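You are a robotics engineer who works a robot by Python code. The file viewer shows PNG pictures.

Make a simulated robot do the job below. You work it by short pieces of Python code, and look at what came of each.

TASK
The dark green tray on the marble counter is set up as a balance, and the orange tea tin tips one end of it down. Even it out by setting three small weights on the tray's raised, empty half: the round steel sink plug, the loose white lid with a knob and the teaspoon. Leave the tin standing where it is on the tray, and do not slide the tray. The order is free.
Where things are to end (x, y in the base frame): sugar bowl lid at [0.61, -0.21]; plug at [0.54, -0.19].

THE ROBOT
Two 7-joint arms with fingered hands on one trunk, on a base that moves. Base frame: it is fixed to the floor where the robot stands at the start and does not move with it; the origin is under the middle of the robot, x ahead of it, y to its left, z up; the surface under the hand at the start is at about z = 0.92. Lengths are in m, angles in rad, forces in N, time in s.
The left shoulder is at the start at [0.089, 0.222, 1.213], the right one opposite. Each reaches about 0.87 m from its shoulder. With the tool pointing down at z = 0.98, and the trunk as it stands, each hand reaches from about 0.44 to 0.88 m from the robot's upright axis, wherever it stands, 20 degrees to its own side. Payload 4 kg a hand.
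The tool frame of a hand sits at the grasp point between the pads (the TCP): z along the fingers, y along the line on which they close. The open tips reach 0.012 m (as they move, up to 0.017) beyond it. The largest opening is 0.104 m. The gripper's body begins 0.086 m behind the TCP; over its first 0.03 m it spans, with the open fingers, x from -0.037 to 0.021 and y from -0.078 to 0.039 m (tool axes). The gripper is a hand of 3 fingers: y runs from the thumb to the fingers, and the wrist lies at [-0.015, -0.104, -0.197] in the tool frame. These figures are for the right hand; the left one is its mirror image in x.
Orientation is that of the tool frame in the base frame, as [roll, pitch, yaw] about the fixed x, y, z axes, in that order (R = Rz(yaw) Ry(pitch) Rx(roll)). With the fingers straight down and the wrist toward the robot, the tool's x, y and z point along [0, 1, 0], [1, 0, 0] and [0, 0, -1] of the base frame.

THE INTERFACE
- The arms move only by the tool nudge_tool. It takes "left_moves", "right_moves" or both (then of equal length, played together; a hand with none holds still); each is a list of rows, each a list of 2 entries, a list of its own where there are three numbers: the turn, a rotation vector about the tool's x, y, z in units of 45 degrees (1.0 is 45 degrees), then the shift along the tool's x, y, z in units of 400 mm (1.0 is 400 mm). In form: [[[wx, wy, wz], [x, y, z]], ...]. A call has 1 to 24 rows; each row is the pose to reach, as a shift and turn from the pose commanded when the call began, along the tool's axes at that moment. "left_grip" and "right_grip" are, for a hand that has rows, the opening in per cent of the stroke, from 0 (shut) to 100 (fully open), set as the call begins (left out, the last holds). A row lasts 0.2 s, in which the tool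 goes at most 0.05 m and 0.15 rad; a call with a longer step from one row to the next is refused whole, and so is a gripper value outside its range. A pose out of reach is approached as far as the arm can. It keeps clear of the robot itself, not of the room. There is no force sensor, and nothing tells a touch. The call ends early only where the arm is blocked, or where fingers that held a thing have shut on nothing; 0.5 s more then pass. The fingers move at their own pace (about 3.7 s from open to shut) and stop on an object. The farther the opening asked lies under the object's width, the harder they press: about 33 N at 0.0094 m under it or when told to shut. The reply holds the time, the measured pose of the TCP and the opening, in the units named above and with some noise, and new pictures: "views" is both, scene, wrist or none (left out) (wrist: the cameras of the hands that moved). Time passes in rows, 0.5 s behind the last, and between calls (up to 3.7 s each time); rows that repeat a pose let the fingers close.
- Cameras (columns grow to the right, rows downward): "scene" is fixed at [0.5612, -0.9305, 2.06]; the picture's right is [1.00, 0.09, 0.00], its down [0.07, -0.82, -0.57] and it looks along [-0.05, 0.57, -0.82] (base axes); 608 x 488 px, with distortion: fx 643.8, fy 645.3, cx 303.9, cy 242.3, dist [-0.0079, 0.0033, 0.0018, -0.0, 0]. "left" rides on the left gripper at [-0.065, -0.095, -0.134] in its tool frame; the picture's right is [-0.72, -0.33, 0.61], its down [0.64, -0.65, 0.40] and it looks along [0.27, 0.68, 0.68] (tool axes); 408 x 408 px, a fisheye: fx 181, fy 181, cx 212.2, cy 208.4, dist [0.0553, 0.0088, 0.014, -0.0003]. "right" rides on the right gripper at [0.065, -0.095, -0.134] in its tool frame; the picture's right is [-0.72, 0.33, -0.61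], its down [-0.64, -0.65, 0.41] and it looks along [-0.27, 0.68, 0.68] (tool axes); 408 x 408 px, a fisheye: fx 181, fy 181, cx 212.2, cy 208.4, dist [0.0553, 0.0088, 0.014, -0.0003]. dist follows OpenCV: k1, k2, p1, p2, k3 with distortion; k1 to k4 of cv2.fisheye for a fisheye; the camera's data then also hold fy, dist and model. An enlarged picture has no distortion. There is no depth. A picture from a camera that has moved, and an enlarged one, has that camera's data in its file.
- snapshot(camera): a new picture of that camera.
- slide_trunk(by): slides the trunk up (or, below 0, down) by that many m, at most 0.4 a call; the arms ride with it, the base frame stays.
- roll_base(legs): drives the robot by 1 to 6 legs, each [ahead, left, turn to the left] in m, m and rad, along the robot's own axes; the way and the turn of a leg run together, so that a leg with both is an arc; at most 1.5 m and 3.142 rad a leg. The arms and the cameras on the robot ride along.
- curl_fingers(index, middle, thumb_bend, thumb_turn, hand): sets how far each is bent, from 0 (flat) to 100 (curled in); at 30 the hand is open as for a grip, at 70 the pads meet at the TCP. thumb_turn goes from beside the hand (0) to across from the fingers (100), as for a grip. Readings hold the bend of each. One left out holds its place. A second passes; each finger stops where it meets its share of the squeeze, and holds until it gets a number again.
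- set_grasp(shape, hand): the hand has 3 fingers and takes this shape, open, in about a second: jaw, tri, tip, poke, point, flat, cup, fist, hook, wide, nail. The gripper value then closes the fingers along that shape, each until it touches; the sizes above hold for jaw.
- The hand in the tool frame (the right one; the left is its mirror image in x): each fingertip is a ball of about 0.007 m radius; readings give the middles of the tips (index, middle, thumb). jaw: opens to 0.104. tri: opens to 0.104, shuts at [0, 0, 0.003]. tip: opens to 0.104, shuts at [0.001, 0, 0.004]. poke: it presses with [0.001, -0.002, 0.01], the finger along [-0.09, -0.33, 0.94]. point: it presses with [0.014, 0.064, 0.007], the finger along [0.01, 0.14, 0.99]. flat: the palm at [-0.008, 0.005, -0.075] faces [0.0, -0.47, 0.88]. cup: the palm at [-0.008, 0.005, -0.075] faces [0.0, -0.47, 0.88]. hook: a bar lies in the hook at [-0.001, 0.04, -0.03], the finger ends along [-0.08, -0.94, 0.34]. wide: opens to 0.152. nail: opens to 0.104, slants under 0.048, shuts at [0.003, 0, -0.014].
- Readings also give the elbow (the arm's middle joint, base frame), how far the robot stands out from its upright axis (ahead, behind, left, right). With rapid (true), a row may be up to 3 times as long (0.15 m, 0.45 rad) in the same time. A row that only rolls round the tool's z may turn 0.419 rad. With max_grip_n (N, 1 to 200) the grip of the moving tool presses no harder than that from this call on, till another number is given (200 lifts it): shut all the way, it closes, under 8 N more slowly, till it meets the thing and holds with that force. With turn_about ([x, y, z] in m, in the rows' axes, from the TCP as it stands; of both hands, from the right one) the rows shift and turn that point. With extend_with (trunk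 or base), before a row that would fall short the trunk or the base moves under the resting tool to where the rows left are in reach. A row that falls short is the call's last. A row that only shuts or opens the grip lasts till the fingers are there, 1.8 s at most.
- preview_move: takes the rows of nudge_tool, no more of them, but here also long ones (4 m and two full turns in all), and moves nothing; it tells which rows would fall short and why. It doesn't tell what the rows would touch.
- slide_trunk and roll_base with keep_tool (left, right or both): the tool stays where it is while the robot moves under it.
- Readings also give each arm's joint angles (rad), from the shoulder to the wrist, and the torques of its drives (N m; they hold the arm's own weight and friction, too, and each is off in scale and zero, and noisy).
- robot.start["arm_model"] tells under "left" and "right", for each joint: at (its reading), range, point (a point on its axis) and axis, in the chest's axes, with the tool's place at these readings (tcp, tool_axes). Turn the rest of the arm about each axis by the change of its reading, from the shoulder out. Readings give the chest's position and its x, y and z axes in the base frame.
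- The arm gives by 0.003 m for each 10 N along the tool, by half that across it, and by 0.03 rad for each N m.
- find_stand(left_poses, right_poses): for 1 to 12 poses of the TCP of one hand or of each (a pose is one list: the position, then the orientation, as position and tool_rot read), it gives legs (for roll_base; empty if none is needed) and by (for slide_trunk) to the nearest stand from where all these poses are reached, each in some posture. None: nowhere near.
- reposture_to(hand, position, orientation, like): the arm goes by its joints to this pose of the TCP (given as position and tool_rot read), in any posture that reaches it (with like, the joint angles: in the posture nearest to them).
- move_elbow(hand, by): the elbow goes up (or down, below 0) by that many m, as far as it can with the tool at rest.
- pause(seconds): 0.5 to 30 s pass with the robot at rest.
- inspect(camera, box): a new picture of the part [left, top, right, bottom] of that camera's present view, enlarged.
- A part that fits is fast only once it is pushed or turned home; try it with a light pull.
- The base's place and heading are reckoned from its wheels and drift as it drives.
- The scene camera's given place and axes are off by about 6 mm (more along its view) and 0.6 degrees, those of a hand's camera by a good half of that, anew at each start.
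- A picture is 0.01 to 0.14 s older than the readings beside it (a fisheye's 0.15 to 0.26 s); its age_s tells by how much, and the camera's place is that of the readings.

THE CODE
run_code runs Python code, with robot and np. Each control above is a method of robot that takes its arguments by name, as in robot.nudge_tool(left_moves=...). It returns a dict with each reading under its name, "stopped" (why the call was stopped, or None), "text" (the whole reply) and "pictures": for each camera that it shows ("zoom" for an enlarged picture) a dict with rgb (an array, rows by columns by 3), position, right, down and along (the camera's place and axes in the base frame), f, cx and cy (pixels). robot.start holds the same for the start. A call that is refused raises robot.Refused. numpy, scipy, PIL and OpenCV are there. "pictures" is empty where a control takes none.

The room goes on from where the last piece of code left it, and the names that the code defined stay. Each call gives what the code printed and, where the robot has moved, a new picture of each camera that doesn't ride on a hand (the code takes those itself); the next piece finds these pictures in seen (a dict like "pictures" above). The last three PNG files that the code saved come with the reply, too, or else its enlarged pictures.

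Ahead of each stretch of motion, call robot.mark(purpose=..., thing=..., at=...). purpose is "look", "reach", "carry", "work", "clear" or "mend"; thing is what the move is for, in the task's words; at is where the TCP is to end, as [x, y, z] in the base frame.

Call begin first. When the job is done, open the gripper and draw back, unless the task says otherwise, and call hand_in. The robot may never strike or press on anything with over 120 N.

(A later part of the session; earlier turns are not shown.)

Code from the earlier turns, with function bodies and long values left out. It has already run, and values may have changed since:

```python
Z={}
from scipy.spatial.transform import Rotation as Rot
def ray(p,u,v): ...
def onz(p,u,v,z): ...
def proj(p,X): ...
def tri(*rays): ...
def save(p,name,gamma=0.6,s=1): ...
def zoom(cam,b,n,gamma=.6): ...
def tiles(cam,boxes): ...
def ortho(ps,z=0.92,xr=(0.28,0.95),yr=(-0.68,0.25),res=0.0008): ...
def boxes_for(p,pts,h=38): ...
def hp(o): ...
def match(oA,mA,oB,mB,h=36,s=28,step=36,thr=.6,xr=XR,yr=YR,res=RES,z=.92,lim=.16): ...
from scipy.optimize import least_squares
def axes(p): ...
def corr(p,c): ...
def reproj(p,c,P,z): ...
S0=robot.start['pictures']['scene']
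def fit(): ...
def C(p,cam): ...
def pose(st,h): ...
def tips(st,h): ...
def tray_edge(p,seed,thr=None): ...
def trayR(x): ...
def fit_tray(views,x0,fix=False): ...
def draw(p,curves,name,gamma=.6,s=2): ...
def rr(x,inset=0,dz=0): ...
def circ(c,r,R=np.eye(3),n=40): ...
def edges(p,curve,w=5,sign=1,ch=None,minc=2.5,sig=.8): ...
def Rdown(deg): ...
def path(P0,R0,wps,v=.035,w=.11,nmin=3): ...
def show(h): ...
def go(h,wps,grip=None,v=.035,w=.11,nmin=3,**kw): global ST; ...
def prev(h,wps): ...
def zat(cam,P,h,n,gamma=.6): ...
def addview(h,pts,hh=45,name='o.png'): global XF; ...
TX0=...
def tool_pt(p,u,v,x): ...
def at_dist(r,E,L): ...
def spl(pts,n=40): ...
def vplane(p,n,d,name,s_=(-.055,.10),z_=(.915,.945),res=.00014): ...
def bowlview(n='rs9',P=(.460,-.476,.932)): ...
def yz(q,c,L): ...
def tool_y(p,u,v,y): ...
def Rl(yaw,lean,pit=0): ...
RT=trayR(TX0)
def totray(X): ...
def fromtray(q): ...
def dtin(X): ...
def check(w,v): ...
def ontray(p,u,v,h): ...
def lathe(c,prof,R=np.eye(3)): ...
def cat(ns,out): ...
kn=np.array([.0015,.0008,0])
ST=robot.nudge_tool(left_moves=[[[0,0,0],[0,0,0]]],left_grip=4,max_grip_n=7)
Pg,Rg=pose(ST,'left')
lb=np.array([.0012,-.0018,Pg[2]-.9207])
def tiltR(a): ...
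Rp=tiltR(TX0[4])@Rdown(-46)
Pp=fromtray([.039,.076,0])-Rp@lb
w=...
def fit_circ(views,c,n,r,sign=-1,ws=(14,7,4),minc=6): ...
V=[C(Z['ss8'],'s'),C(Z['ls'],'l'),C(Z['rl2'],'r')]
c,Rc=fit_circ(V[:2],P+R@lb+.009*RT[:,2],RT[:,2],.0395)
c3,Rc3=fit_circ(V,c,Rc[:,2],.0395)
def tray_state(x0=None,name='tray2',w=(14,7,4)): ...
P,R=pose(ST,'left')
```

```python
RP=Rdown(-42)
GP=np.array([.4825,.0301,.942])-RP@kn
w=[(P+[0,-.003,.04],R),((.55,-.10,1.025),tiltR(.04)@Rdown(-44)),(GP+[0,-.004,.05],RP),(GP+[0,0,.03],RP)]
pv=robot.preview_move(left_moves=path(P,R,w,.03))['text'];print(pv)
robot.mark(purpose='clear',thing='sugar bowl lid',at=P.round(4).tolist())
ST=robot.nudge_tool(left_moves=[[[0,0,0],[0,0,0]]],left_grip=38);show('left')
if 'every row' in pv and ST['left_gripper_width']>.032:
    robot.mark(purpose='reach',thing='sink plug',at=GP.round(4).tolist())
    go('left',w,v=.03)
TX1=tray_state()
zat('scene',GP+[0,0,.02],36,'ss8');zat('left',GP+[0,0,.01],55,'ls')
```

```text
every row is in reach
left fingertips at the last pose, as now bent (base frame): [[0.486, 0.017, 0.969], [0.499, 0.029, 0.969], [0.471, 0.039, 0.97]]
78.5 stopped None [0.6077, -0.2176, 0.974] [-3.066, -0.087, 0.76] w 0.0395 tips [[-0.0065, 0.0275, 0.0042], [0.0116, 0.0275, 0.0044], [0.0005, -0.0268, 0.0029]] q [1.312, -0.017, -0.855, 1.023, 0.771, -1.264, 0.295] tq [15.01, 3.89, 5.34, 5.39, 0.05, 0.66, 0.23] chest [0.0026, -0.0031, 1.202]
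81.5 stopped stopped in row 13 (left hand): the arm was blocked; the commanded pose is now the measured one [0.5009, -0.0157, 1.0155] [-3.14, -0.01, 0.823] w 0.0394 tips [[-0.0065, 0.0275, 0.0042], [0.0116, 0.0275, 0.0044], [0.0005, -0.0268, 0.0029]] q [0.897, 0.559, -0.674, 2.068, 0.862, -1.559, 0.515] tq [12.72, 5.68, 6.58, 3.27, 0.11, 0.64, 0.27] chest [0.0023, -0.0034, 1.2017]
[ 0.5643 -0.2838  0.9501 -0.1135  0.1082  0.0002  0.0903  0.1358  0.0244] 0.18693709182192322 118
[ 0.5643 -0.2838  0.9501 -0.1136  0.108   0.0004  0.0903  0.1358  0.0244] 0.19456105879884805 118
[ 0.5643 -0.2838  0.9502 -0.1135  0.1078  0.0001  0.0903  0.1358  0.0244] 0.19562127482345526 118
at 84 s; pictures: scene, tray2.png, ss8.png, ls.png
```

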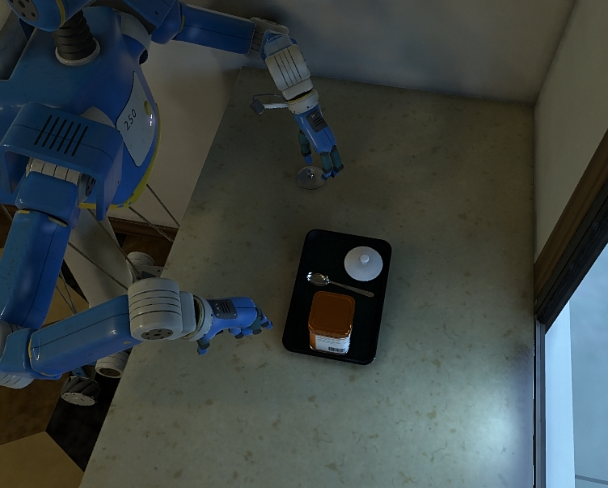

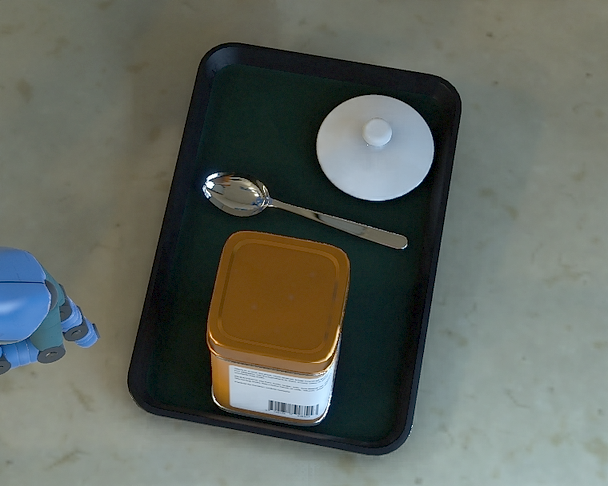

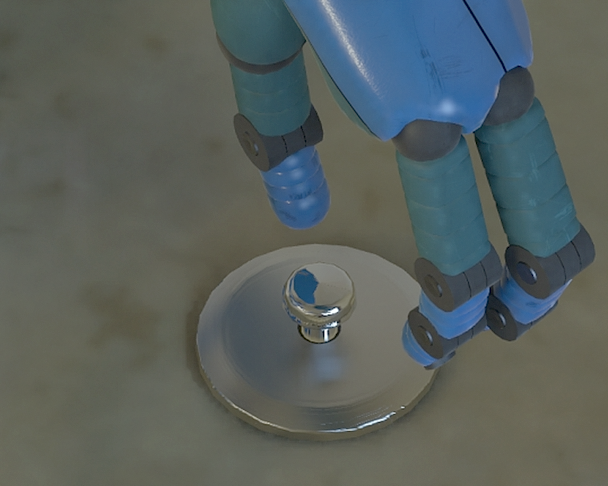

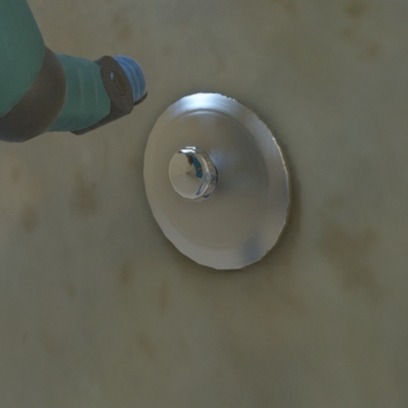

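```python
print(ST['text'])
print('wall foot',[onz(C(S0,'s'),*q,.9207) for q in [(243,67),(440,93),(533,104)]])
zoom('scene',[190,0,350,128],'el',.55)
AM=robot.start['arm_model']['left']
def fk(q,st=None):
    st=st or ST
    T=np.eye(4);pts=[]
    for i in range(7):
        a=np.array(AM['axis'][i]);p=np.array(AM['point'][i]);pts.append(T[:3,:3]@p+T[:3,3])
        Rr=Rot.from_rotvec(a/np.linalg.norm(a)*(q[i]-AM['at'][i])).as_matrix();M=np.eye(4);M[:3,:3]=Rr;M[:3,3]=p-Rr@p;T=T@M
    A=np.array(st['chest axes']).T;c=np.array(st['chest position'])
    return c+A@(T[:3,:3]@AM['tcp']+T[:3,3]),A@T[:3,:3]@np.array(AM['tool_axes']).T,c+np.array(pts)@A.T
print(fk(ST['left_joint angles']))
```

```text
t: 81.5
left_position: [0.5009, -0.0157, 1.0155]
left_tool_rot: [-3.14, -0.01, 0.823]
left_gripper_width: 0.0394
left_shape: jaw
left_bend: [54.0, 55.0, 55.0, 100.0]
left_fingertips: [[-0.0065, 0.0275, 0.0042], [0.0116, 0.0275, 0.0044], [0.0005, -0.0268, 0.0029]]
left_joint angles: [0.897, 0.559, -0.674, 2.068, 0.862, -1.559, 0.515]
left_joint torques: [12.72, 5.68, 6.58, 3.27, 0.11, 0.64, 0.27]
left_elbow: [0.347, 0.3353, 1.0615]
right_position: [0.3992, -0.462, 1.0884]
right_tool_rot: [3.14, -0.01, 2.059]
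right_gripper_width: 0.0948
right_shape: nail
right_bend: [31.0, 93.0, 35.0, 98.0]
right_fingertips: [[0.0011, 0.0574, 0.0029], [-0.0093, -0.0034, -0.0473], [-0.0006, -0.0586, 0.0008]]
right_joint angles: [-0.284, 1.246, 0.771, 2.002, 1.676, -1.51, -0.278]
right_joint torques: [4.07, 12.1, 4.98, 0.09, 0.23, 0.62, -0.13]
right_elbow: [0.0359, -0.5344, 1.1183]
left joints allow a turn about the tool's z of: [3.491, -2.269]
trunk travel left (down, up): [-0.618, 0.322]
robot x, y, heading: [0.0028, 0.0007, 0.004]
stands out: [0.561, 0.307, 0.406, 0.606]
chest position: [0.0023, -0.0034, 1.2017]
chest axes: [[1.0, 0.0001, -0.002], [-0.0001, 1.0, 0.0032], [0.002, -0.0032, 1.0]]
stopped in row 13 (left hand): the arm was blocked; the commanded pose is now the measured one
wall foot [array([0.2731, 0.3961, 0.9207]), array([0.7884, 0.341 , 0.9207]), array([1.0205, 0.3214, 0.9207])]
(array([ 0.4993, -0.014 ,  1.0168]), array([[ 0.6784,  0.7347,  0.0071],
       [ 0.7346, -0.6784,  0.0069],
       [ 0.0099,  0.0005, -1.    ]]), array([[0.0695, 0.1536, 1.2029],
       [0.0856, 0.2213, 1.2104],
       [0.1582, 0.262 , 1.1624],
       [0.3458, 0.3351, 1.0597],
       [0.3927, 0.2497, 1.1032],
       [0.4315, 0.0665, 1.2141],
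       [0.456 , 0.0444, 1.1702]]))
at 86 s; pictures: el.png
```

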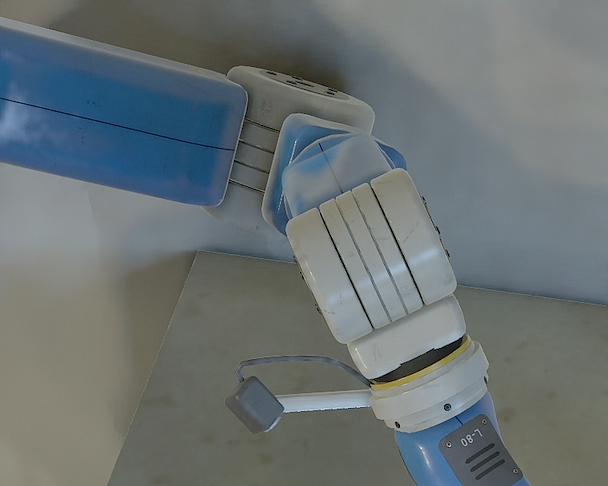

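```python
def fk(q,h,jac=False):
    AM=robot.start['arm_model'][h];T=np.eye(4);pts=[];ax=[]
    for i in range(7):
        a=np.array(AM['axis'][i]);a/=np.linalg.norm(a);p=np.array(AM['point'][i]);pts.append(T[:3,:3]@p+T[:3,3]);ax.append(T[:3,:3]@a)
        Rr=Rot.from_rotvec(a*(q[i]-AM['at'][i])).as_matrix();M=np.eye(4);M[:3,:3]=Rr;M[:3,3]=p-Rr@p;T=T@M
    A=np.array(ST['chest axes']).T;c=np.array(ST['chest position'])
    Pq=c+A@(T[:3,:3]@AM['tcp']+T[:3,3]);pts=c+np.array(pts)@A.T;ax=np.array(ax)@A.T
    return Pq,A@T[:3,:3]@np.array(AM['tool_axes']).T,pts,np.r_[np.cross(ax,Pq-pts).T,ax.T]
def sim(h,q,w,v=.03):
    q=np.array(q,float);P0,R0_,_,_=fk(q,h);out=[]
    for r in path(P0,R0_,w,v):
        Pt=P0+R0_@np.array(r[1])*.4;Rt=R0_@Rot.from_rotvec(np.array(r[0])*np.pi/4).as_matrix()
        for k in range(12):
            Pq,Rq,pts,J=fk(q,h);q+=.4*np.linalg.pinv(J)@np.r_[Pt-Pq,Rot.from_matrix(Rt@Rq.T).as_rotvec()]
        out.append(np.r_[pts[3],q])
    return np.array(out)
for h,qa,qb in [('left',[1.312,-0.017,-0.855,1.023,0.771,-1.264,0.295],ST['left_joint angles']),('left',robot.start['left_joint angles'],[1.098,0.22,-0.602,1.237,0.724,-1.311,0.188]),('right',[1.009,0.805,-0.684,1.194,1.466,-1.796,-0.794],ST['right_joint angles']),('right',robot.start['right_joint angles'],[-0.012,1.08,0.456,1.595,1.669,-1.724,-1.114]),('right',[0.621,1.138,-0.237,1.089,1.772,-1.841,-1.642],[1.004,0.876,-0.649,1.381,1.452,-1.765,-0.782])]:
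    Pb,Rb,pb,_=fk(qb,h);print(h,'pred',sim(h,qa,[(Pb,Rb)])[-1,:3],'real',pb[3])
for a in (-42,0,30): print('left yaw',a,sim('left',ST['left_joint angles'],[(GP,Rdown(a))])[-1])
print('left retreat');print(sim('left',ST['left_joint angles'],[((.73,-.01,1.11),Rdown(-35))])[:,:3])
for a in (45,65):
    print('right yaw',a);print(sim('right',ST['right_joint angles'],[((.42,-.25,1.07),Rdown((28+a)/2)),((.475,0,1.0),Rdown(a)),(GP,Rdown(a))])[::-3][::-1])
```

```text
left pred [0.3458 0.3349 1.0595] real [0.3458 0.3351 1.0597]
left pred [0.3749 0.2013 1.0701] real [0.382  0.2161 1.084 ]
right pred [ 0.0324 -0.5372  1.1286] real [ 0.0368 -0.5357  1.121 ]
right pred [ 0.1044 -0.5045  1.0449] real [ 0.0937 -0.5147  1.0623]
right pred [ 0.3351 -0.4085  1.1248] real [ 0.3346 -0.4135  1.1347]
left yaw -42 [ 0.2901  0.3834  1.0222  0.6715  0.6739 -0.7022  2.155   0.7769 -1.4125
  0.4608]
left yaw 0 [ 0.309   0.3291  1.0057  0.7232  0.5    -0.8205  2.1785  0.3514 -1.8656
  1.1627]
left yaw 30 [ 0.3219  0.2728  0.9985  0.7727  0.3276 -0.8535  2.0465  0.1896 -2.2038
  1.54  ]
left retreat
[[0.3472 0.3341 1.0614]
 [0.3514 0.3311 1.0665]
 [0.3583 0.3256 1.0754]
 [0.3664 0.3181 1.0866]
 [0.3744 0.3095 1.0984]
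 [0.382  0.2998 1.1111]
 [0.3893 0.2887 1.1248]
 [0.3961 0.2761 1.1398]
 [0.4022 0.2613 1.1564]
 [0.4065 0.2469 1.1721]
 [0.4087 0.2369 1.1826]
 [0.4093 0.2333 1.1864]]
right yaw 45
[[ 0.0374 -0.5358  1.1213 -0.282   1.2475  0.7656  2.0142  1.6757 -1.5057
  -0.2675]
 [ 0.0511 -0.5391  1.1305 -0.2327  1.2911  0.6587  2.1657  1.6625 -1.4282
  -0.1171]
 [ 0.0859 -0.5449  1.1632 -0.075   1.4184  0.4019  2.3081  1.6198 -1.2733
   0.0951]
 [ 0.1544 -0.5376  1.1884  0.3969  1.4718 -0.1297  2.3967  1.4978 -1.1804
   0.3443]
 [ 0.2558 -0.488   1.1417  0.7666  1.1569 -0.507   2.3752  1.2565 -1.3427
   0.5249]
 [ 0.3208 -0.4209  1.1133  0.9202  0.8841 -0.7265  2.2565  1.0668 -1.3976
   0.5962]
 [ 0.3441 -0.372   1.0884  0.9503  0.7075 -0.8687  2.1319  0.907  -1.3686
   0.625 ]
 [ 0.3402 -0.3582  1.0663  0.9069  0.6475 -0.9459  2.0672  0.801  -1.3065
   0.6232]]
right yaw 65
[[ 0.0376 -0.5359  1.1213 -0.2809  1.2478  0.7647  2.0125  1.6781 -1.5066
  -0.2721]
 [ 0.0541 -0.5391  1.1301 -0.217   1.2919  0.6454  2.1427  1.6983 -1.4382
  -0.1877]
 [ 0.0915 -0.5439  1.158  -0.0389  1.4024  0.3733  2.2628  1.7002 -1.292
  -0.0711]
 [ 0.1596 -0.535   1.1717  0.3895  1.4153 -0.1074  2.3301  1.6203 -1.2062
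   0.0704]
 [ 0.2536 -0.4871  1.1332  0.7353  1.1382 -0.463   2.2899  1.4367 -1.2983
   0.1636]
 [ 0.3164 -0.4232  1.1076  0.8919  0.8822 -0.6738  2.161   1.2912 -1.3167
   0.1669]
 [ 0.3398 -0.3761  1.0846  0.9262  0.713  -0.8092  2.0396  1.1512 -1.2723
   0.17  ]
 [ 0.3363 -0.3621  1.0633  0.8852  0.6532 -0.8804  1.9785  1.0579 -1.2095
   0.1543]]
at 86 s; pictures: none, as the robot has not moved
```

```python
robot.mark(purpose='mend',thing='sink plug',at=[.72,-.01,1.13])
go('left',[((.72,-.01,1.13),Rdown(-35))],grip=100,v=.03);print(ST['left_elbow'],ST['stands out'])
if ST['stopped'] is None:
    knR=np.array([-.0012,-.001,0]);RP=Rdown(52)
    GP=np.array([.4833,.031,.941])-RP@knR
    robot.mark(purpose='reach',thing='sink plug',at=GP.round(4).tolist())
    ST=robot.set_grasp(shape='jaw',hand='right')
    w=[((.425,-.25,1.07),Rdown(40)),((.476,0.005,1.005),RP),(GP+[0,0,.033],RP)]
    pv=robot.preview_move(right_moves=path(*pose(ST,'right'),w,.035))['text'];print(pv)
    if 'every row' in pv:
        go('right',w,grip=38);print(ST['right_elbow'])
        zat('scene',GP+[0,0,.02],36,'ss8');zat('right',GP+[0,0,.01],55,'rs');zat('left',GP+[0,0,.02],30,'ls')
```

```text
88.6 stopped None [0.7203, -0.0114, 1.13] [3.141, 0.008, 0.963] w 0.0976 tips [[-0.0062, 0.0576, 0.0036], [0.0114, 0.0583, 0.0039], [0.0, -0.059, 0.0025]] q [1.391, 0.386, -0.571, 1.058, 0.986, -1.419, 0.119] tq [16.85, 7.09, 5.51, 5.32, 0.1, 0.77, 0.26] chest [0.0035, -0.0028, 1.2026]
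[0.4074, 0.2392, 1.1908] [0.794, 0.307, 0.318, 0.605]
every row is in reach
right fingertips at the last pose, as now bent (base frame): [[0.512, 0.079, 0.97], [0.527, 0.07, 0.97], [0.446, -0.016, 0.973]]
94.4 stopped None [0.4814, 0.0321, 0.9729] [3.14, 0.001, 2.473] w 0.0389 tips [[0.0062, 0.0266, 0.0047], [-0.0102, 0.0274, 0.0038], [-0.0004, -0.0266, 0.0031]] q [0.958, 0.665, -0.895, 2.068, 0.935, -1.306, 0.501] tq [13.63, 3.31, 5.59, 1.71, -0.06, 0.75, -0.21] chest [0.0038, -0.0005, 1.2023]
[0.3464, -0.3604, 1.0858]
at 95 s; pictures: scene, ss8.png, rs.png, ls.png
```

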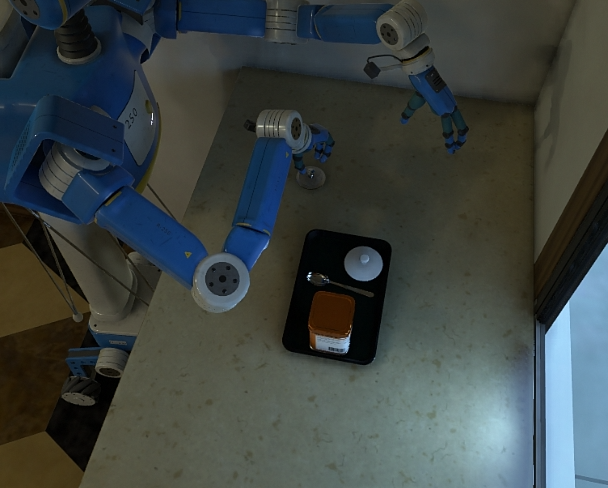

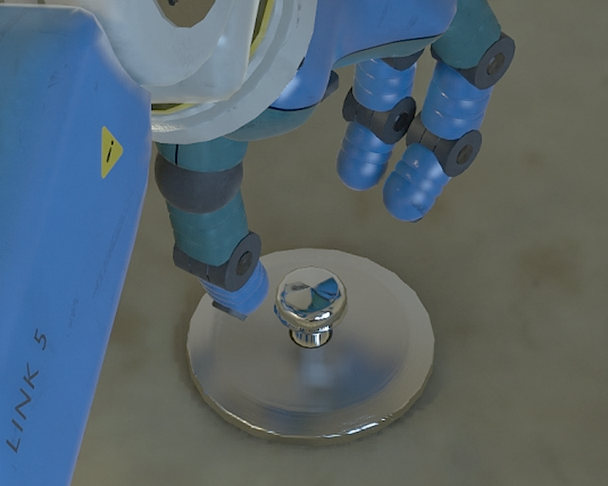

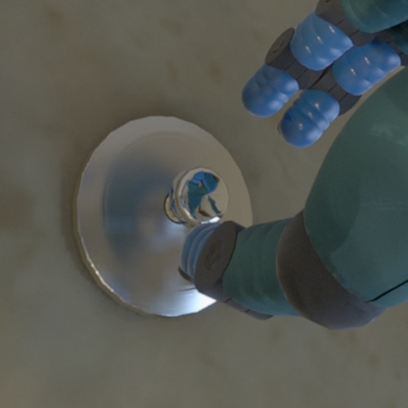

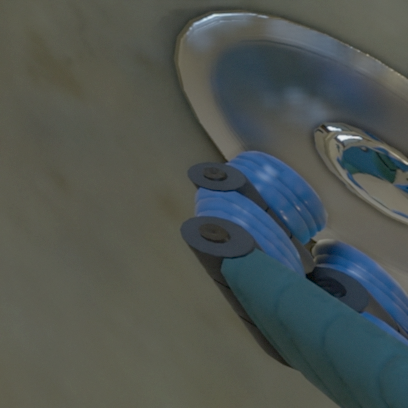

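```python
s8=C(Z['ss8'],'s');rs=C(Z['rs'],'r')
T_=tips(ST,'right');print(T_);print(proj(s8,T_),proj(rs,T_))
K,e=tri(ray(s8,311,291),ray(rs,205,195));print('knob top',K,e)
print('index',tri(ray(s8,360,167),ray(rs,261,97)),'middle',tri(ray(s8,407,198),ray(rs,299,128)))
c,Rc=fit_circ([s8,rs],np.r_[K[:2],.9255],[0,0,1.],.0335,sign=0,ws=(6,4),minc=1.5);print(c,Rc[:,2])
LC,LR=fit_circ([C(Z['tray2'],'s')],fromtray([.0366,.0757,.008]),RT[:,2],.0395,ws=(6,3));print(totray(LC),ontray(C(Z['tray2'],'s'),375.5,147,.008))
```

```text
[[0.493  0.0568 0.9682]
 [0.5064 0.0473 0.9692]
 [0.4652 0.011  0.9698]]
[[356.4439 163.7298]
 [403.58   191.2625]
 [237.9203 282.7628]] [[258.4532  95.6646]
 [297.5965 124.5399]
 [208.9795 255.4822]]
knob top [0.4832 0.0312 0.9451] [np.float64(0.00021346527664019925), np.float64(0.00021346527664018922)]
index (array([0.4941, 0.0564, 0.9678]), [np.float64(0.0002238610016635584), np.float64(0.00022386100166353753)]) middle (array([0.5075, 0.0463, 0.9681]), [np.float64(0.0002525673716418029), np.float64(0.00025256737164189595)])
n 142 med 0.5949237570316707
[0.4835 0.0312 0.9241] [-0.0008 -0.0067  1.    ]
n 80 med 0.024261708884712463
[[ 0.0371  0.0816 -0.003 ]] [0.0379 0.0759 0.008 ]
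at 95 s; pictures: none, as the robot has not moved
```

```python
GP=np.array([.4822,.0319,.9412])-RP@knR
go('right',[(GP,RP)],v=.014);print(GP,tips(ST,'right'))
zat('scene',GP+[0,0,.01],36,'ss8');zat('right',GP,55,'rs')
```

```text
98.8 stopped None [0.4839, 0.0334, 0.9421] [-3.142, 0.0, 2.481] w 0.0389 tips [[0.0062, 0.0266, 0.0047], [-0.0102, 0.0274, 0.0038], [-0.0004, -0.0266, 0.0031]] q [0.911, 0.656, -0.932, 2.044, 0.885, -1.253, 0.473] tq [14.19, 2.47, 5.41, 1.83, -0.15, 0.56, -0.15] chest [0.0038, -0.0006, 1.2023]
[0.4819 0.0334 0.9412] [[0.4953 0.0582 0.9374]
 [0.5088 0.0488 0.9383]
 [0.4679 0.0122 0.939 ]]
at 99 s; pictures: scene, ss8.png, rs.png
```

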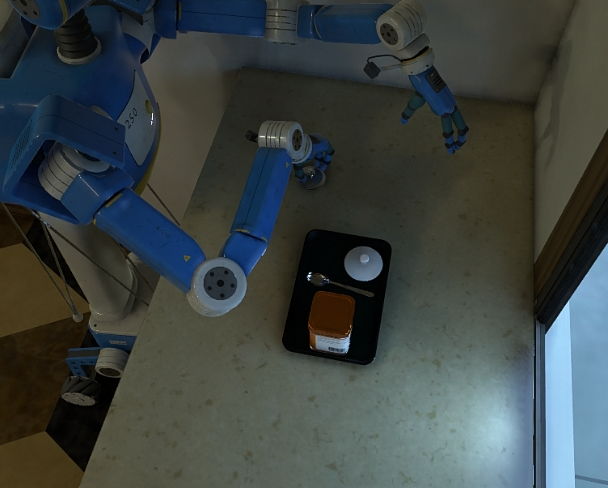

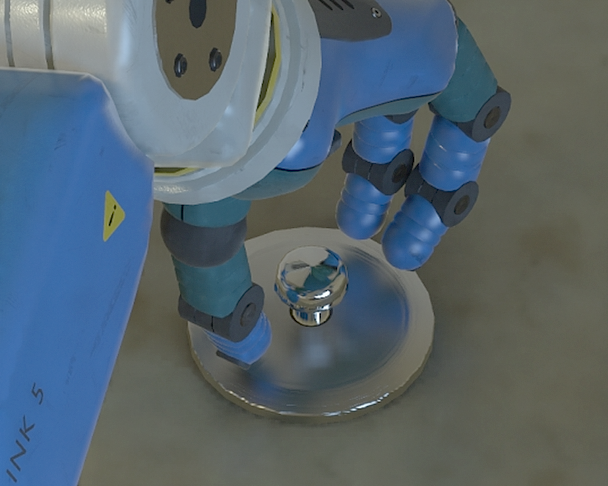

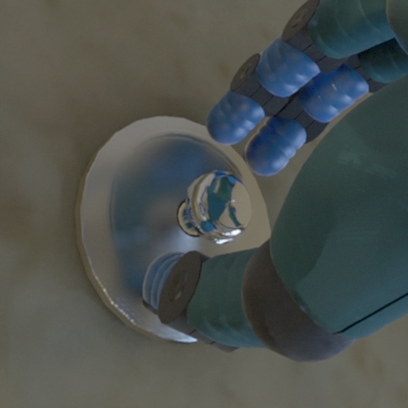

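```python
ST=robot.nudge_tool(right_moves=[[[0,0,0],[0,0,0]]],right_grip=4,max_grip_n=7);show('right');print(ST['right_bend'],tips(ST,'right'))
zat('scene',GP+[0,0,.01],36,'ss8');zat('right',GP,55,'rs')
Pg,Rg=pose(ST,'right')
c,Rc=fit_circ([C(Z['ss8'],'s'),C(Z['rs'],'r')],np.array([.484,.032,.9245]),[0,0,1.],.0335,sign=0,ws=(12,6,4),minc=1.5);print(c,Rc[:,2],Rg.T@(c-Pg))
```

```text
102.4 stopped None [0.484, 0.0334, 0.9422] [-3.142, 0.0, 2.481] w 0.0176 tips [[0.0059, 0.013, 0.0034], [-0.0112, 0.0158, 0.0032], [0.0003, -0.0138, 0.0026]] q [0.911, 0.656, -0.932, 2.044, 0.885, -1.253, 0.475] tq [13.41, 3.04, 5.61, 1.98, -0.09, 0.76, -0.18] chest [0.0038, -0.0005, 1.2023]
[67.0, 64.0, 63.0, 100.0] [[0.4873 0.0473 0.9388]
 [0.5025 0.039  0.939 ]
 [0.4753 0.0227 0.9396]]
n 132 med 0.4718145618217359
[0.4875 0.0298 0.9262] [ 0.0178 -0.0035  0.9998] [-0.005  -0.0007  0.016 ]
at 103 s; pictures: scene, ss8.png, rs.png
```

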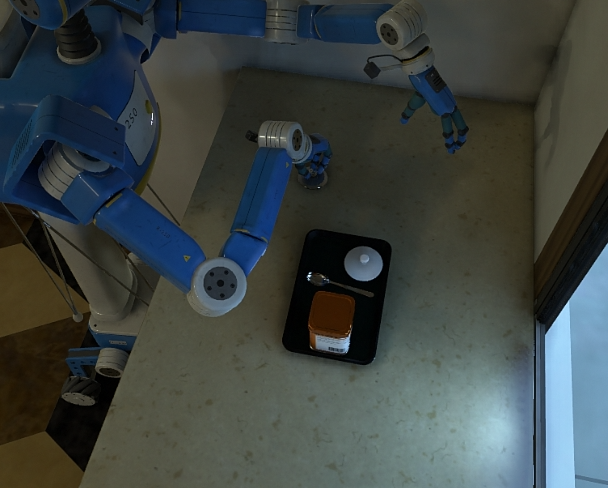

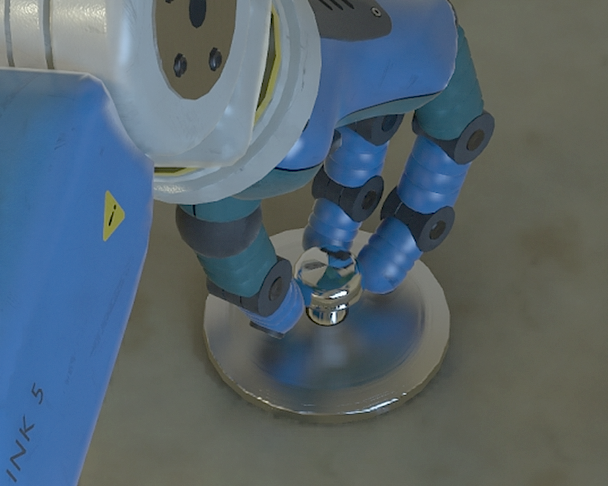

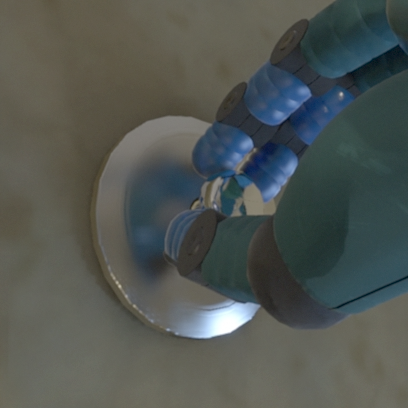

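```python
pb=Rg.T@(c-Pg)+[0,0,.0035]
Rp=tiltR(TX0[4])@Rdown(44)
Pp=fromtray([-.039,.0855,0])-Rp@pb;print(Pp)
w=[(Pg+[0,-.002,.03],Rg),((.505,-.07,1.008),tiltR(.04)@Rdown(49)),((.531,-.178,1.004),tiltR(.10)@Rdown(45)),(Pp+.016*RT[:,2],Rp)]
for r in path(Pg,Rg,w,.024):
    Pq=Pg+Rg@np.array(r[1])*.4;Rq=Rg@Rot.from_rotvec(np.array(r[0])*np.pi/4).as_matrix();X=totray(circ(Pq+Rq@pb,.034,Rq));print(totray(Pq+Rq@pb)[0],X[:,2].min().round(4))
print(sim('right',ST['right_joint angles'],w)[::4,:3]);cc=check(w,.024)[:,3].min();print(cc)
pv=robot.preview_move(right_moves=path(Pg,Rg,w,.024))['text'];print(pv)
if 'every row' in pv and cc>.025:
    robot.mark(purpose='carry',thing='sink plug',at=(Pp+[0,.003,-.009]).round(4).tolist())
    go('right',w,v=.024)
    P,R=pose(ST,'right')
    zat('scene',P-[-.02,0,.01],45,'ss8');zat('right',P-[0,0,.01],70,'rs');zat('left',P-[0,0,.015],28,'ls')
```

```text
[ 0.5324 -0.1909  0.9664]
[-0.1123  0.2976 -0.0432] -0.0469
[-0.1122  0.2985 -0.0301] -0.0338
[-0.112   0.298  -0.0151] -0.0188
[-0.1085  0.2877 -0.0022] -0.0058
[-0.1016  0.2678  0.0098] 0.0065
[-0.093   0.2429  0.0198] 0.0169
[-0.0842  0.2177  0.0267] 0.0241
[-0.0764  0.1956  0.0297] 0.0275
[-0.0675  0.1727  0.032 ] 0.0302
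[-0.0581  0.1493  0.0339] 0.0326
[-0.0496  0.1272  0.0354] 0.0345
[-0.0434  0.108   0.036 ] 0.0355
[-0.0405  0.095   0.0309] 0.0307
[-0.0393  0.0878  0.0197] 0.0196
[-0.039   0.0855  0.016 ] 0.0159
[[ 0.3434 -0.3577  1.0728]
 [ 0.3282 -0.4042  1.1024]
 [ 0.2568 -0.4788  1.1207]
 [ 0.2204 -0.4994  1.1196]]
0.07797479634753252
every row is in reach
right fingertips at the last pose, as now bent (base frame): [[0.537, -0.18, 0.981], [0.551, -0.19, 0.979], [0.522, -0.202, 0.979]]
109.1 stopped None [0.5319, -0.1943, 0.9821] [3.062, -0.065, 2.341] w 0.0161 tips [[0.0058, 0.0127, 0.0029], [-0.0103, 0.0145, 0.0027], [0.0003, -0.0138, 0.0026]] q [0.578, 1.182, -0.499, 2.026, 1.382, -1.033, 0.042] tq [11.91, 7.66, 5.66, 1.0, 0.09, 0.8, -0.16] chest [0.0039, -0.0012, 1.2008]
at 110 s; pictures: scene, ss8.png, rs.png, ls.png
```

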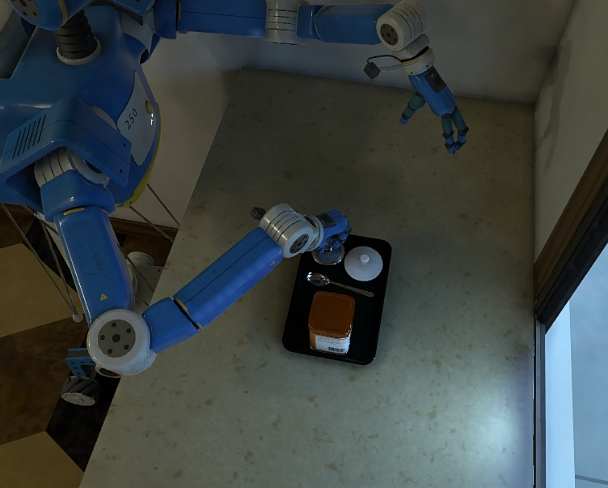

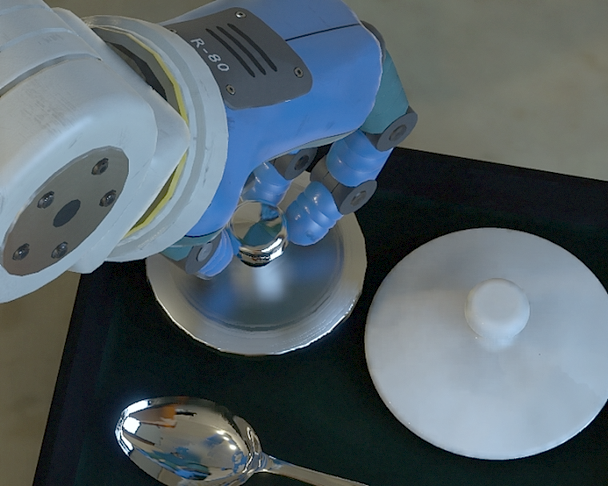

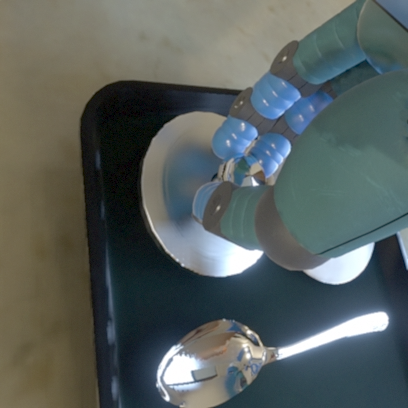

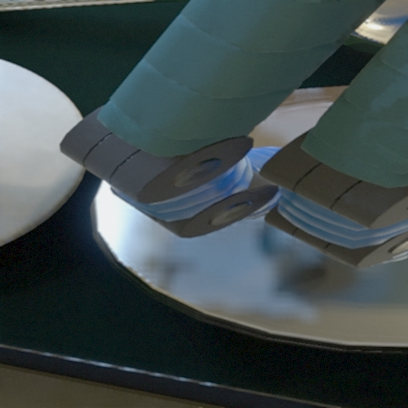

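```python
V=[C(Z['ss8'],'s'),C(Z['rs'],'r')]
c,Rc=fit_circ(V,P+R@pb+.004*RT[:,2],RT[:,2],.0335,ws=(10,6,4),minc=3);print(c,totray(c),Rc[:,2]@RT,'expected base',totray(P+R@pb))
for v,n in zip(V,'ab'): draw(v,[circ(c,.0335,Rc),rr(TX0),circ(fromtray([.0379,.0759,.008]),.0395,RT),rr(TX0,.012,-.012)],n+'.png',gamma=.45,s=2)
```

```text
n 111 med 0.43014168199460856
[ 0.5365 -0.1948  0.966 ] [[-0.0379  0.0858  0.0195]] [ 0.0125 -0.028   0.9995] expected base [[-0.0391  0.0837  0.016 ]]
at 110 s; pictures: a.png, b.png
```

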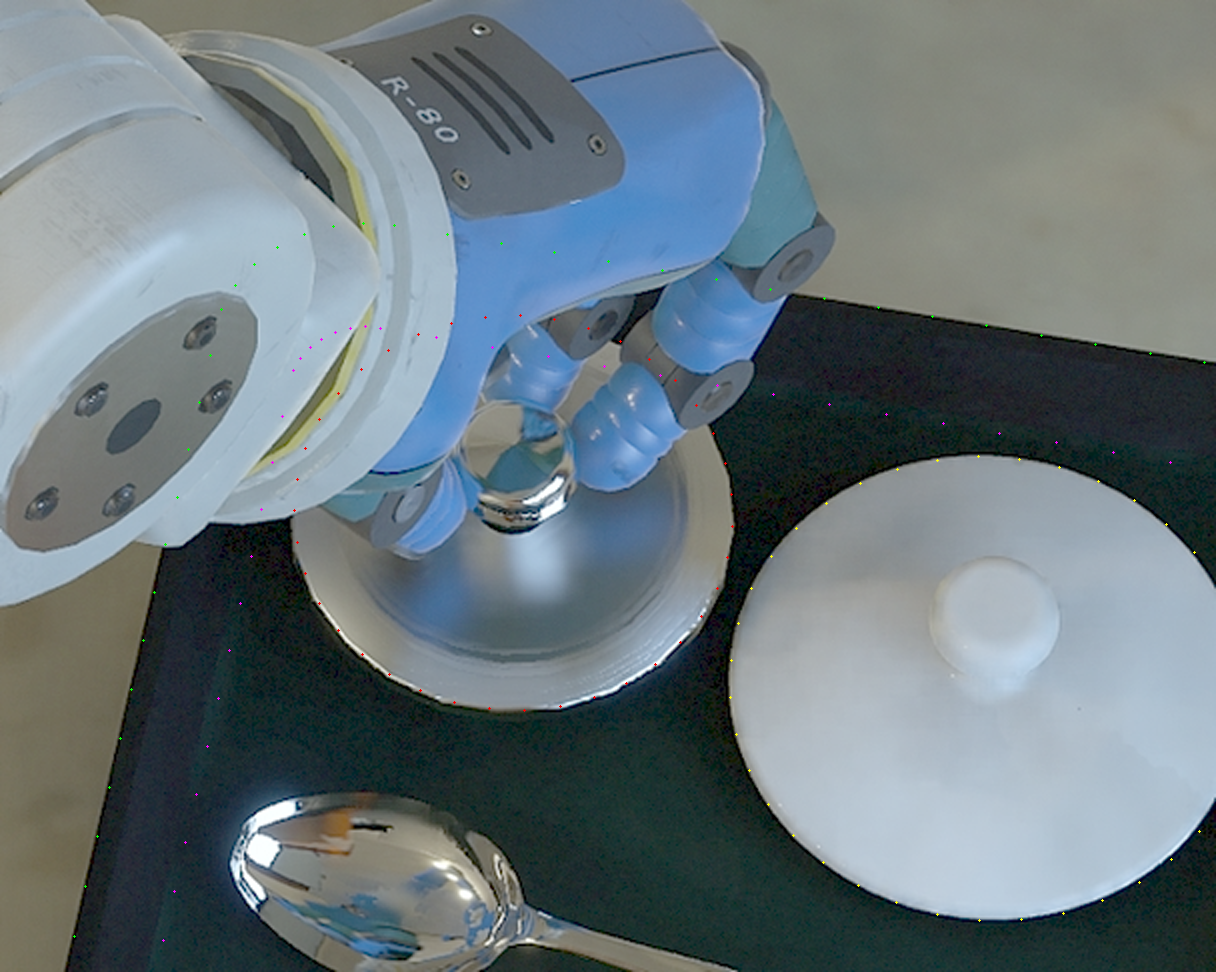

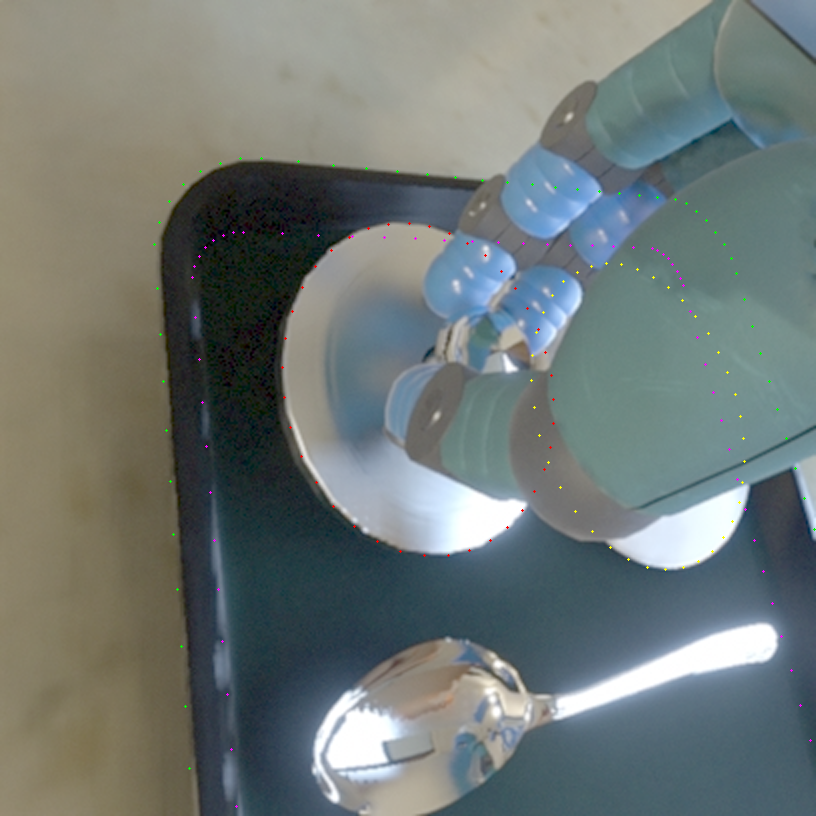

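```python
P1=P+RT@[-.0008,-.0003,-.0145];piv=fromtray([0,0,-.004])
def swing(a): return (piv+tiltR(-a)@(P1-piv),tiltR(-a)@R)
W=[(P+(P1-P)*f,R) for f in (.15,.45,.75,.92,1)]+[swing(a) for a in (.012,.027,.043,.059,.075,.089,.098)]
rows=[[(Rot.from_matrix(R.T@Rq).as_rotvec()/(np.pi/4)).tolist(),(R.T@(Pq-P)/.4).tolist()] for Pq,Rq in W]
print(W[-1][0])
ST=robot.nudge_tool(right_moves=rows);show('right');P,R=pose(ST,'right')
x0=TX0.copy();x0[4]=.012;TX2=tray_state(x0)
zat('right',P-[0,.03,.01],95,'rs');zat('left',(.58,-.24,.95),60,'ls')
```

```text
[ 0.5315 -0.19    0.9593]
114.7 stopped None [0.5328, -0.188, 0.9596] [3.131, -0.003, 2.343] w 0.0124 tips [[0.0057, 0.0117, 0.0034], [-0.0112, 0.0157, 0.0036], [-0.0002, -0.0146, 0.0023]] q [0.62, 1.141, -0.579, 2.035, 1.257, -1.086, 0.096] tq [12.22, 8.03, 6.03, 0.53, 0.18, 0.73, -0.18] chest [0.004, -0.0011, 1.2008]
[ 0.5644 -0.283   0.9479 -0.1172  0.0222 -0.0044  0.0903  0.1358  0.0244] 5.706276687418034 116
[ 0.5644 -0.2827  0.9476 -0.1177  0.0257  0.001   0.0903  0.1358  0.0244] 2.2630771881317395 113
[ 0.5644 -0.2828  0.9477 -0.1172  0.0252  0.0005  0.0903  0.1358  0.0244] 0.7975445395665681 106
at 117 s; pictures: scene, tray2.png, rs.png, ls.png
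```

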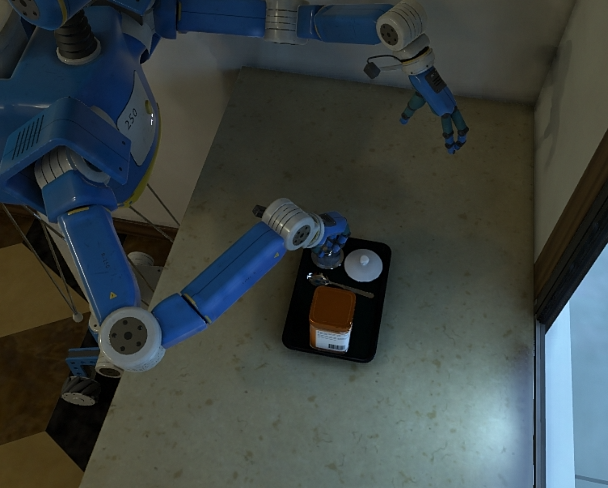

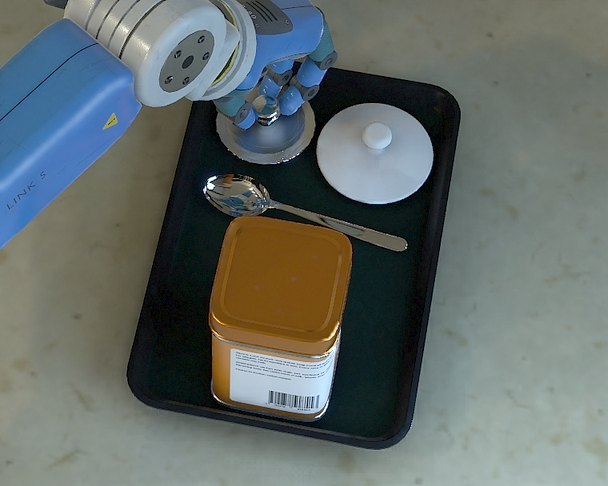

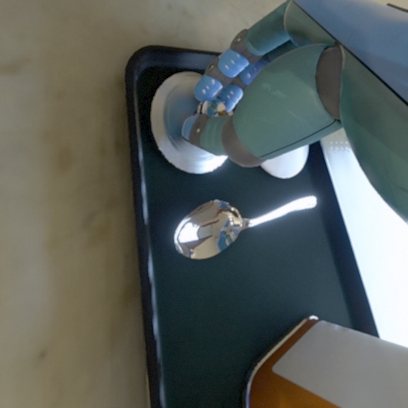

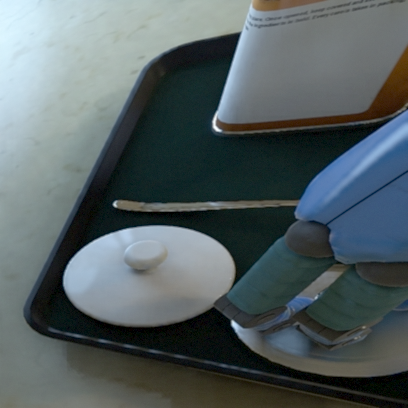

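```python
robot.mark(purpose='clear',thing='sink plug',at=P.round(4).tolist())
ST=robot.nudge_tool(right_moves=[[[0,0,0],[0,0,0]]],right_grip=38);show('right');P,R=pose(ST,'right')
TX2=tray_state(TX2)
zat('right',P-[0,.03,.01],95,'rs');zat('left',(.58,-.24,.95),60,'ls')
```

```text
118.3 stopped None [0.533, -0.1883, 0.9601] [3.131, -0.003, 2.343] w 0.0366 tips [[0.0058, 0.0271, 0.0036], [-0.0118, 0.0272, 0.0042], [0.0009, -0.0264, 0.0028]] q [0.62, 1.141, -0.579, 2.035, 1.258, -1.086, 0.094] tq [11.48, 8.06, 5.79, 1.09, 0.11, 0.72, -0.18] chest [0.0039, -0.0011, 1.2008]
[ 0.5645 -0.2825  0.9468 -0.1172  0.0015 -0.0011  0.0903  0.1358  0.0244] 4.459792082151263 114
[ 0.5645 -0.2824  0.9467 -0.1176  0.0023 -0.0005  0.0903  0.1358  0.0244] 1.7426054991975806 110
[ 0.5644 -0.2825  0.9469 -0.1173  0.0028  0.0005  0.0903  0.1358  0.0244] 0.7248528743034656 108
at 121 s; pictures: scene, tray2.png, rs.png, ls.png
```

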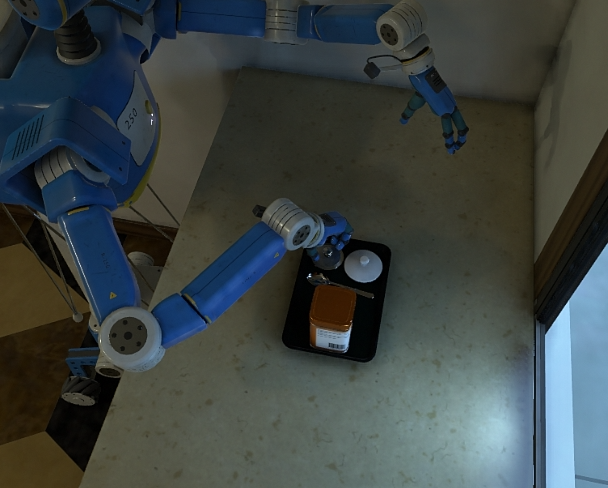

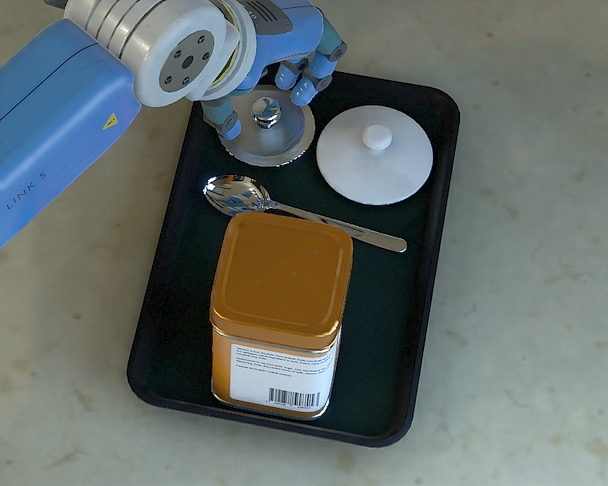

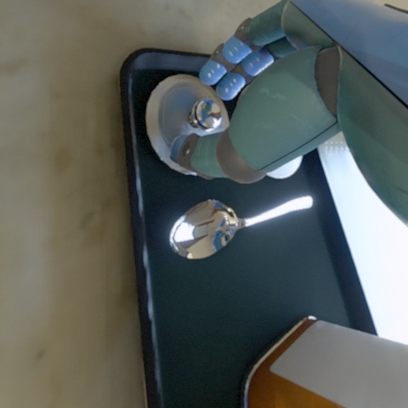

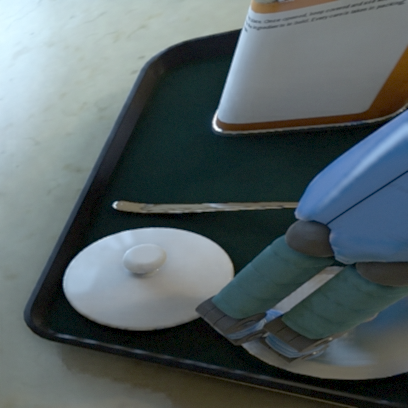

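```python
w=[(P+[-.002,0,.05],R),((.43,-.27,1.14),Rdown(25))]
print(sim('right',ST['right_joint angles'],w)[-1],check(w,.035)[:,3].min())
pv=robot.preview_move(right_moves=path(P,R,w,.035))['text'];print(pv)
if 'every row' in pv:
    robot.mark(purpose='clear',thing='sink plug',at=[.43,-.27,1.14])
    go('right',w,grip=100,max_grip_n=200)
TX3=tray_state(TX2);print('start',TX0[:6])
p=C(Z['tray2'],'s');zf=TX3[2]-.012
print('lid',onz(p,375,155,zf+.008),'plug',onz(p,266,125,zf+.004))
zat('right',(.56,-.27,.95),85,'rs');zat('left',(.58,-.27,.95),75,'ls')
```

```text
[ 0.1175 -0.5395  1.2469  0.2257  1.6653  0.2241  2.3014  1.6904 -1.2287
  0.423 ] 0.08013192915432135
every row is in reach
right fingertips at the last pose, as now bent (base frame): [[0.451, -0.253, 1.136], [0.458, -0.269, 1.136], [0.405, -0.281, 1.137]]
125.2 stopped None [0.431, -0.2718, 1.1398] [-3.142, 0.0, 2.007] w 0.1001 tips [[0.0063, 0.0535, 0.0035], [-0.0112, 0.0587, 0.0047], [-0.0003, -0.0592, 0.0014]] q [0.213, 1.684, 0.237, 2.307, 1.7, -1.216, 0.429] tq [6.58, 9.75, 4.57, -4.24, 0.0, 0.71, -0.19] chest [0.0034, -0.0015, 1.2005]
[ 0.5645 -0.2825  0.9469 -0.1171  0.0023 -0.0002  0.0903  0.1358  0.0244] 0.17897664113745426 118
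[ 0.5644 -0.2825  0.9469 -0.1174  0.0025 -0.0002  0.0903  0.1358  0.0244] 0.1794834286795914 118
[ 0.5645 -0.2825  0.9469 -0.117   0.0023 -0.0001  0.0903  0.1358  0.0244] 0.18606201720257035 118
start [ 0.5644 -0.2831  0.9491 -0.1154  0.11    0.0024]
lid [ 0.6112 -0.2118  0.9429] plug [ 0.5364 -0.1914  0.9389]
at 127 s; pictures: scene, tray2.png, rs.png, ls.png
```

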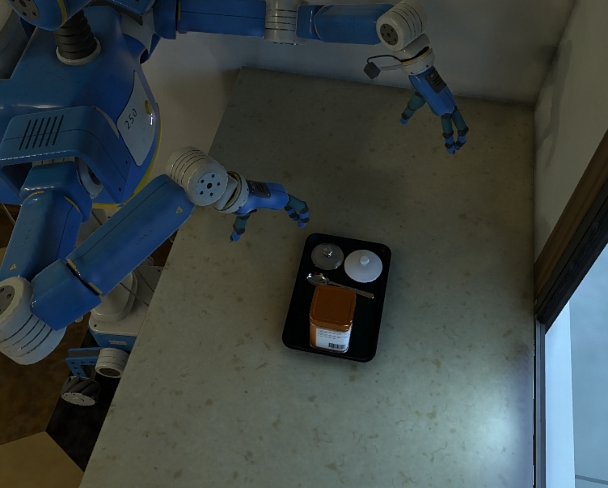

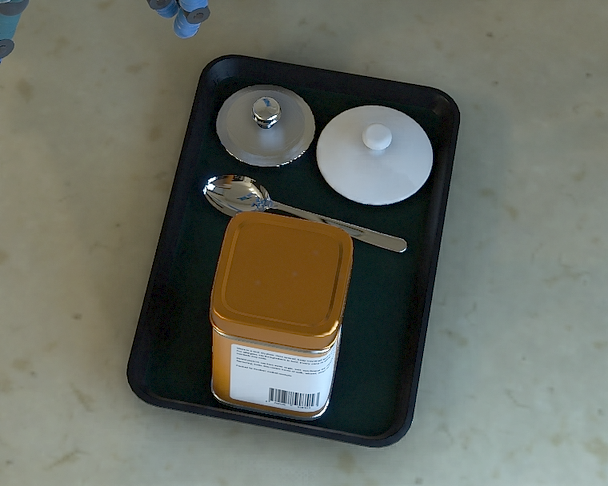

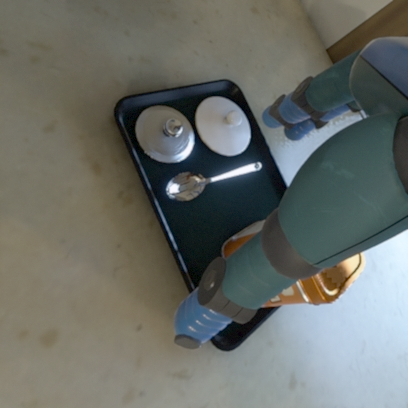

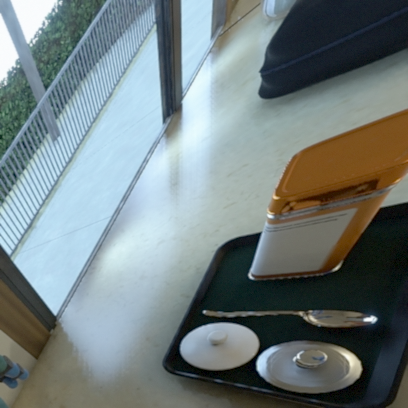

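```python
TX4=tray_state(TX3,name='tray3',w=(4,))
RT=trayR(TX4);FC=TX4[:3]-.012*RT[:,2];p=C(Z['tray3'],'s')
print('tin top in tray frame',ontray(p,281,278,.114),'(start: 0, -0.086)')
print('spoon',ontray(p,204,186,.011),ontray(p,406,246,.002))
```

```text
[ 0.5644 -0.2824  0.9468 -0.1174  0.0026 -0.0002  0.0903  0.1358  0.0244] 0.1758992646110581 118
tin top in tray frame [ 0.0001 -0.0872  0.114 ] (start: 0, -0.086)
spoon [-0.0693  0.0266  0.011 ] [0.0687 0.0137 0.002 ]
at 129 s; pictures: tray3.png
```

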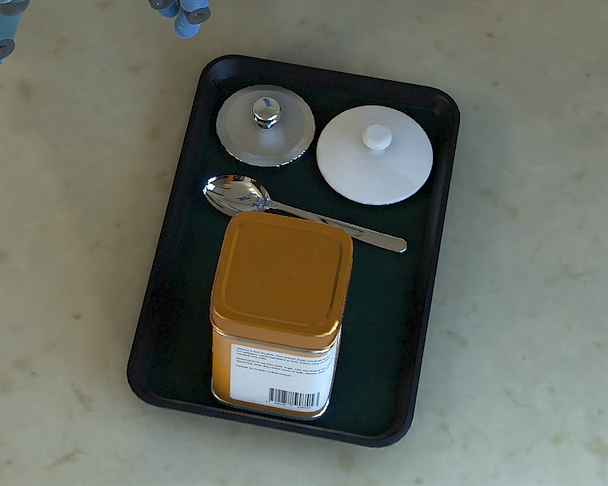

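Request:
hand_in()

```text
Handed in.
```

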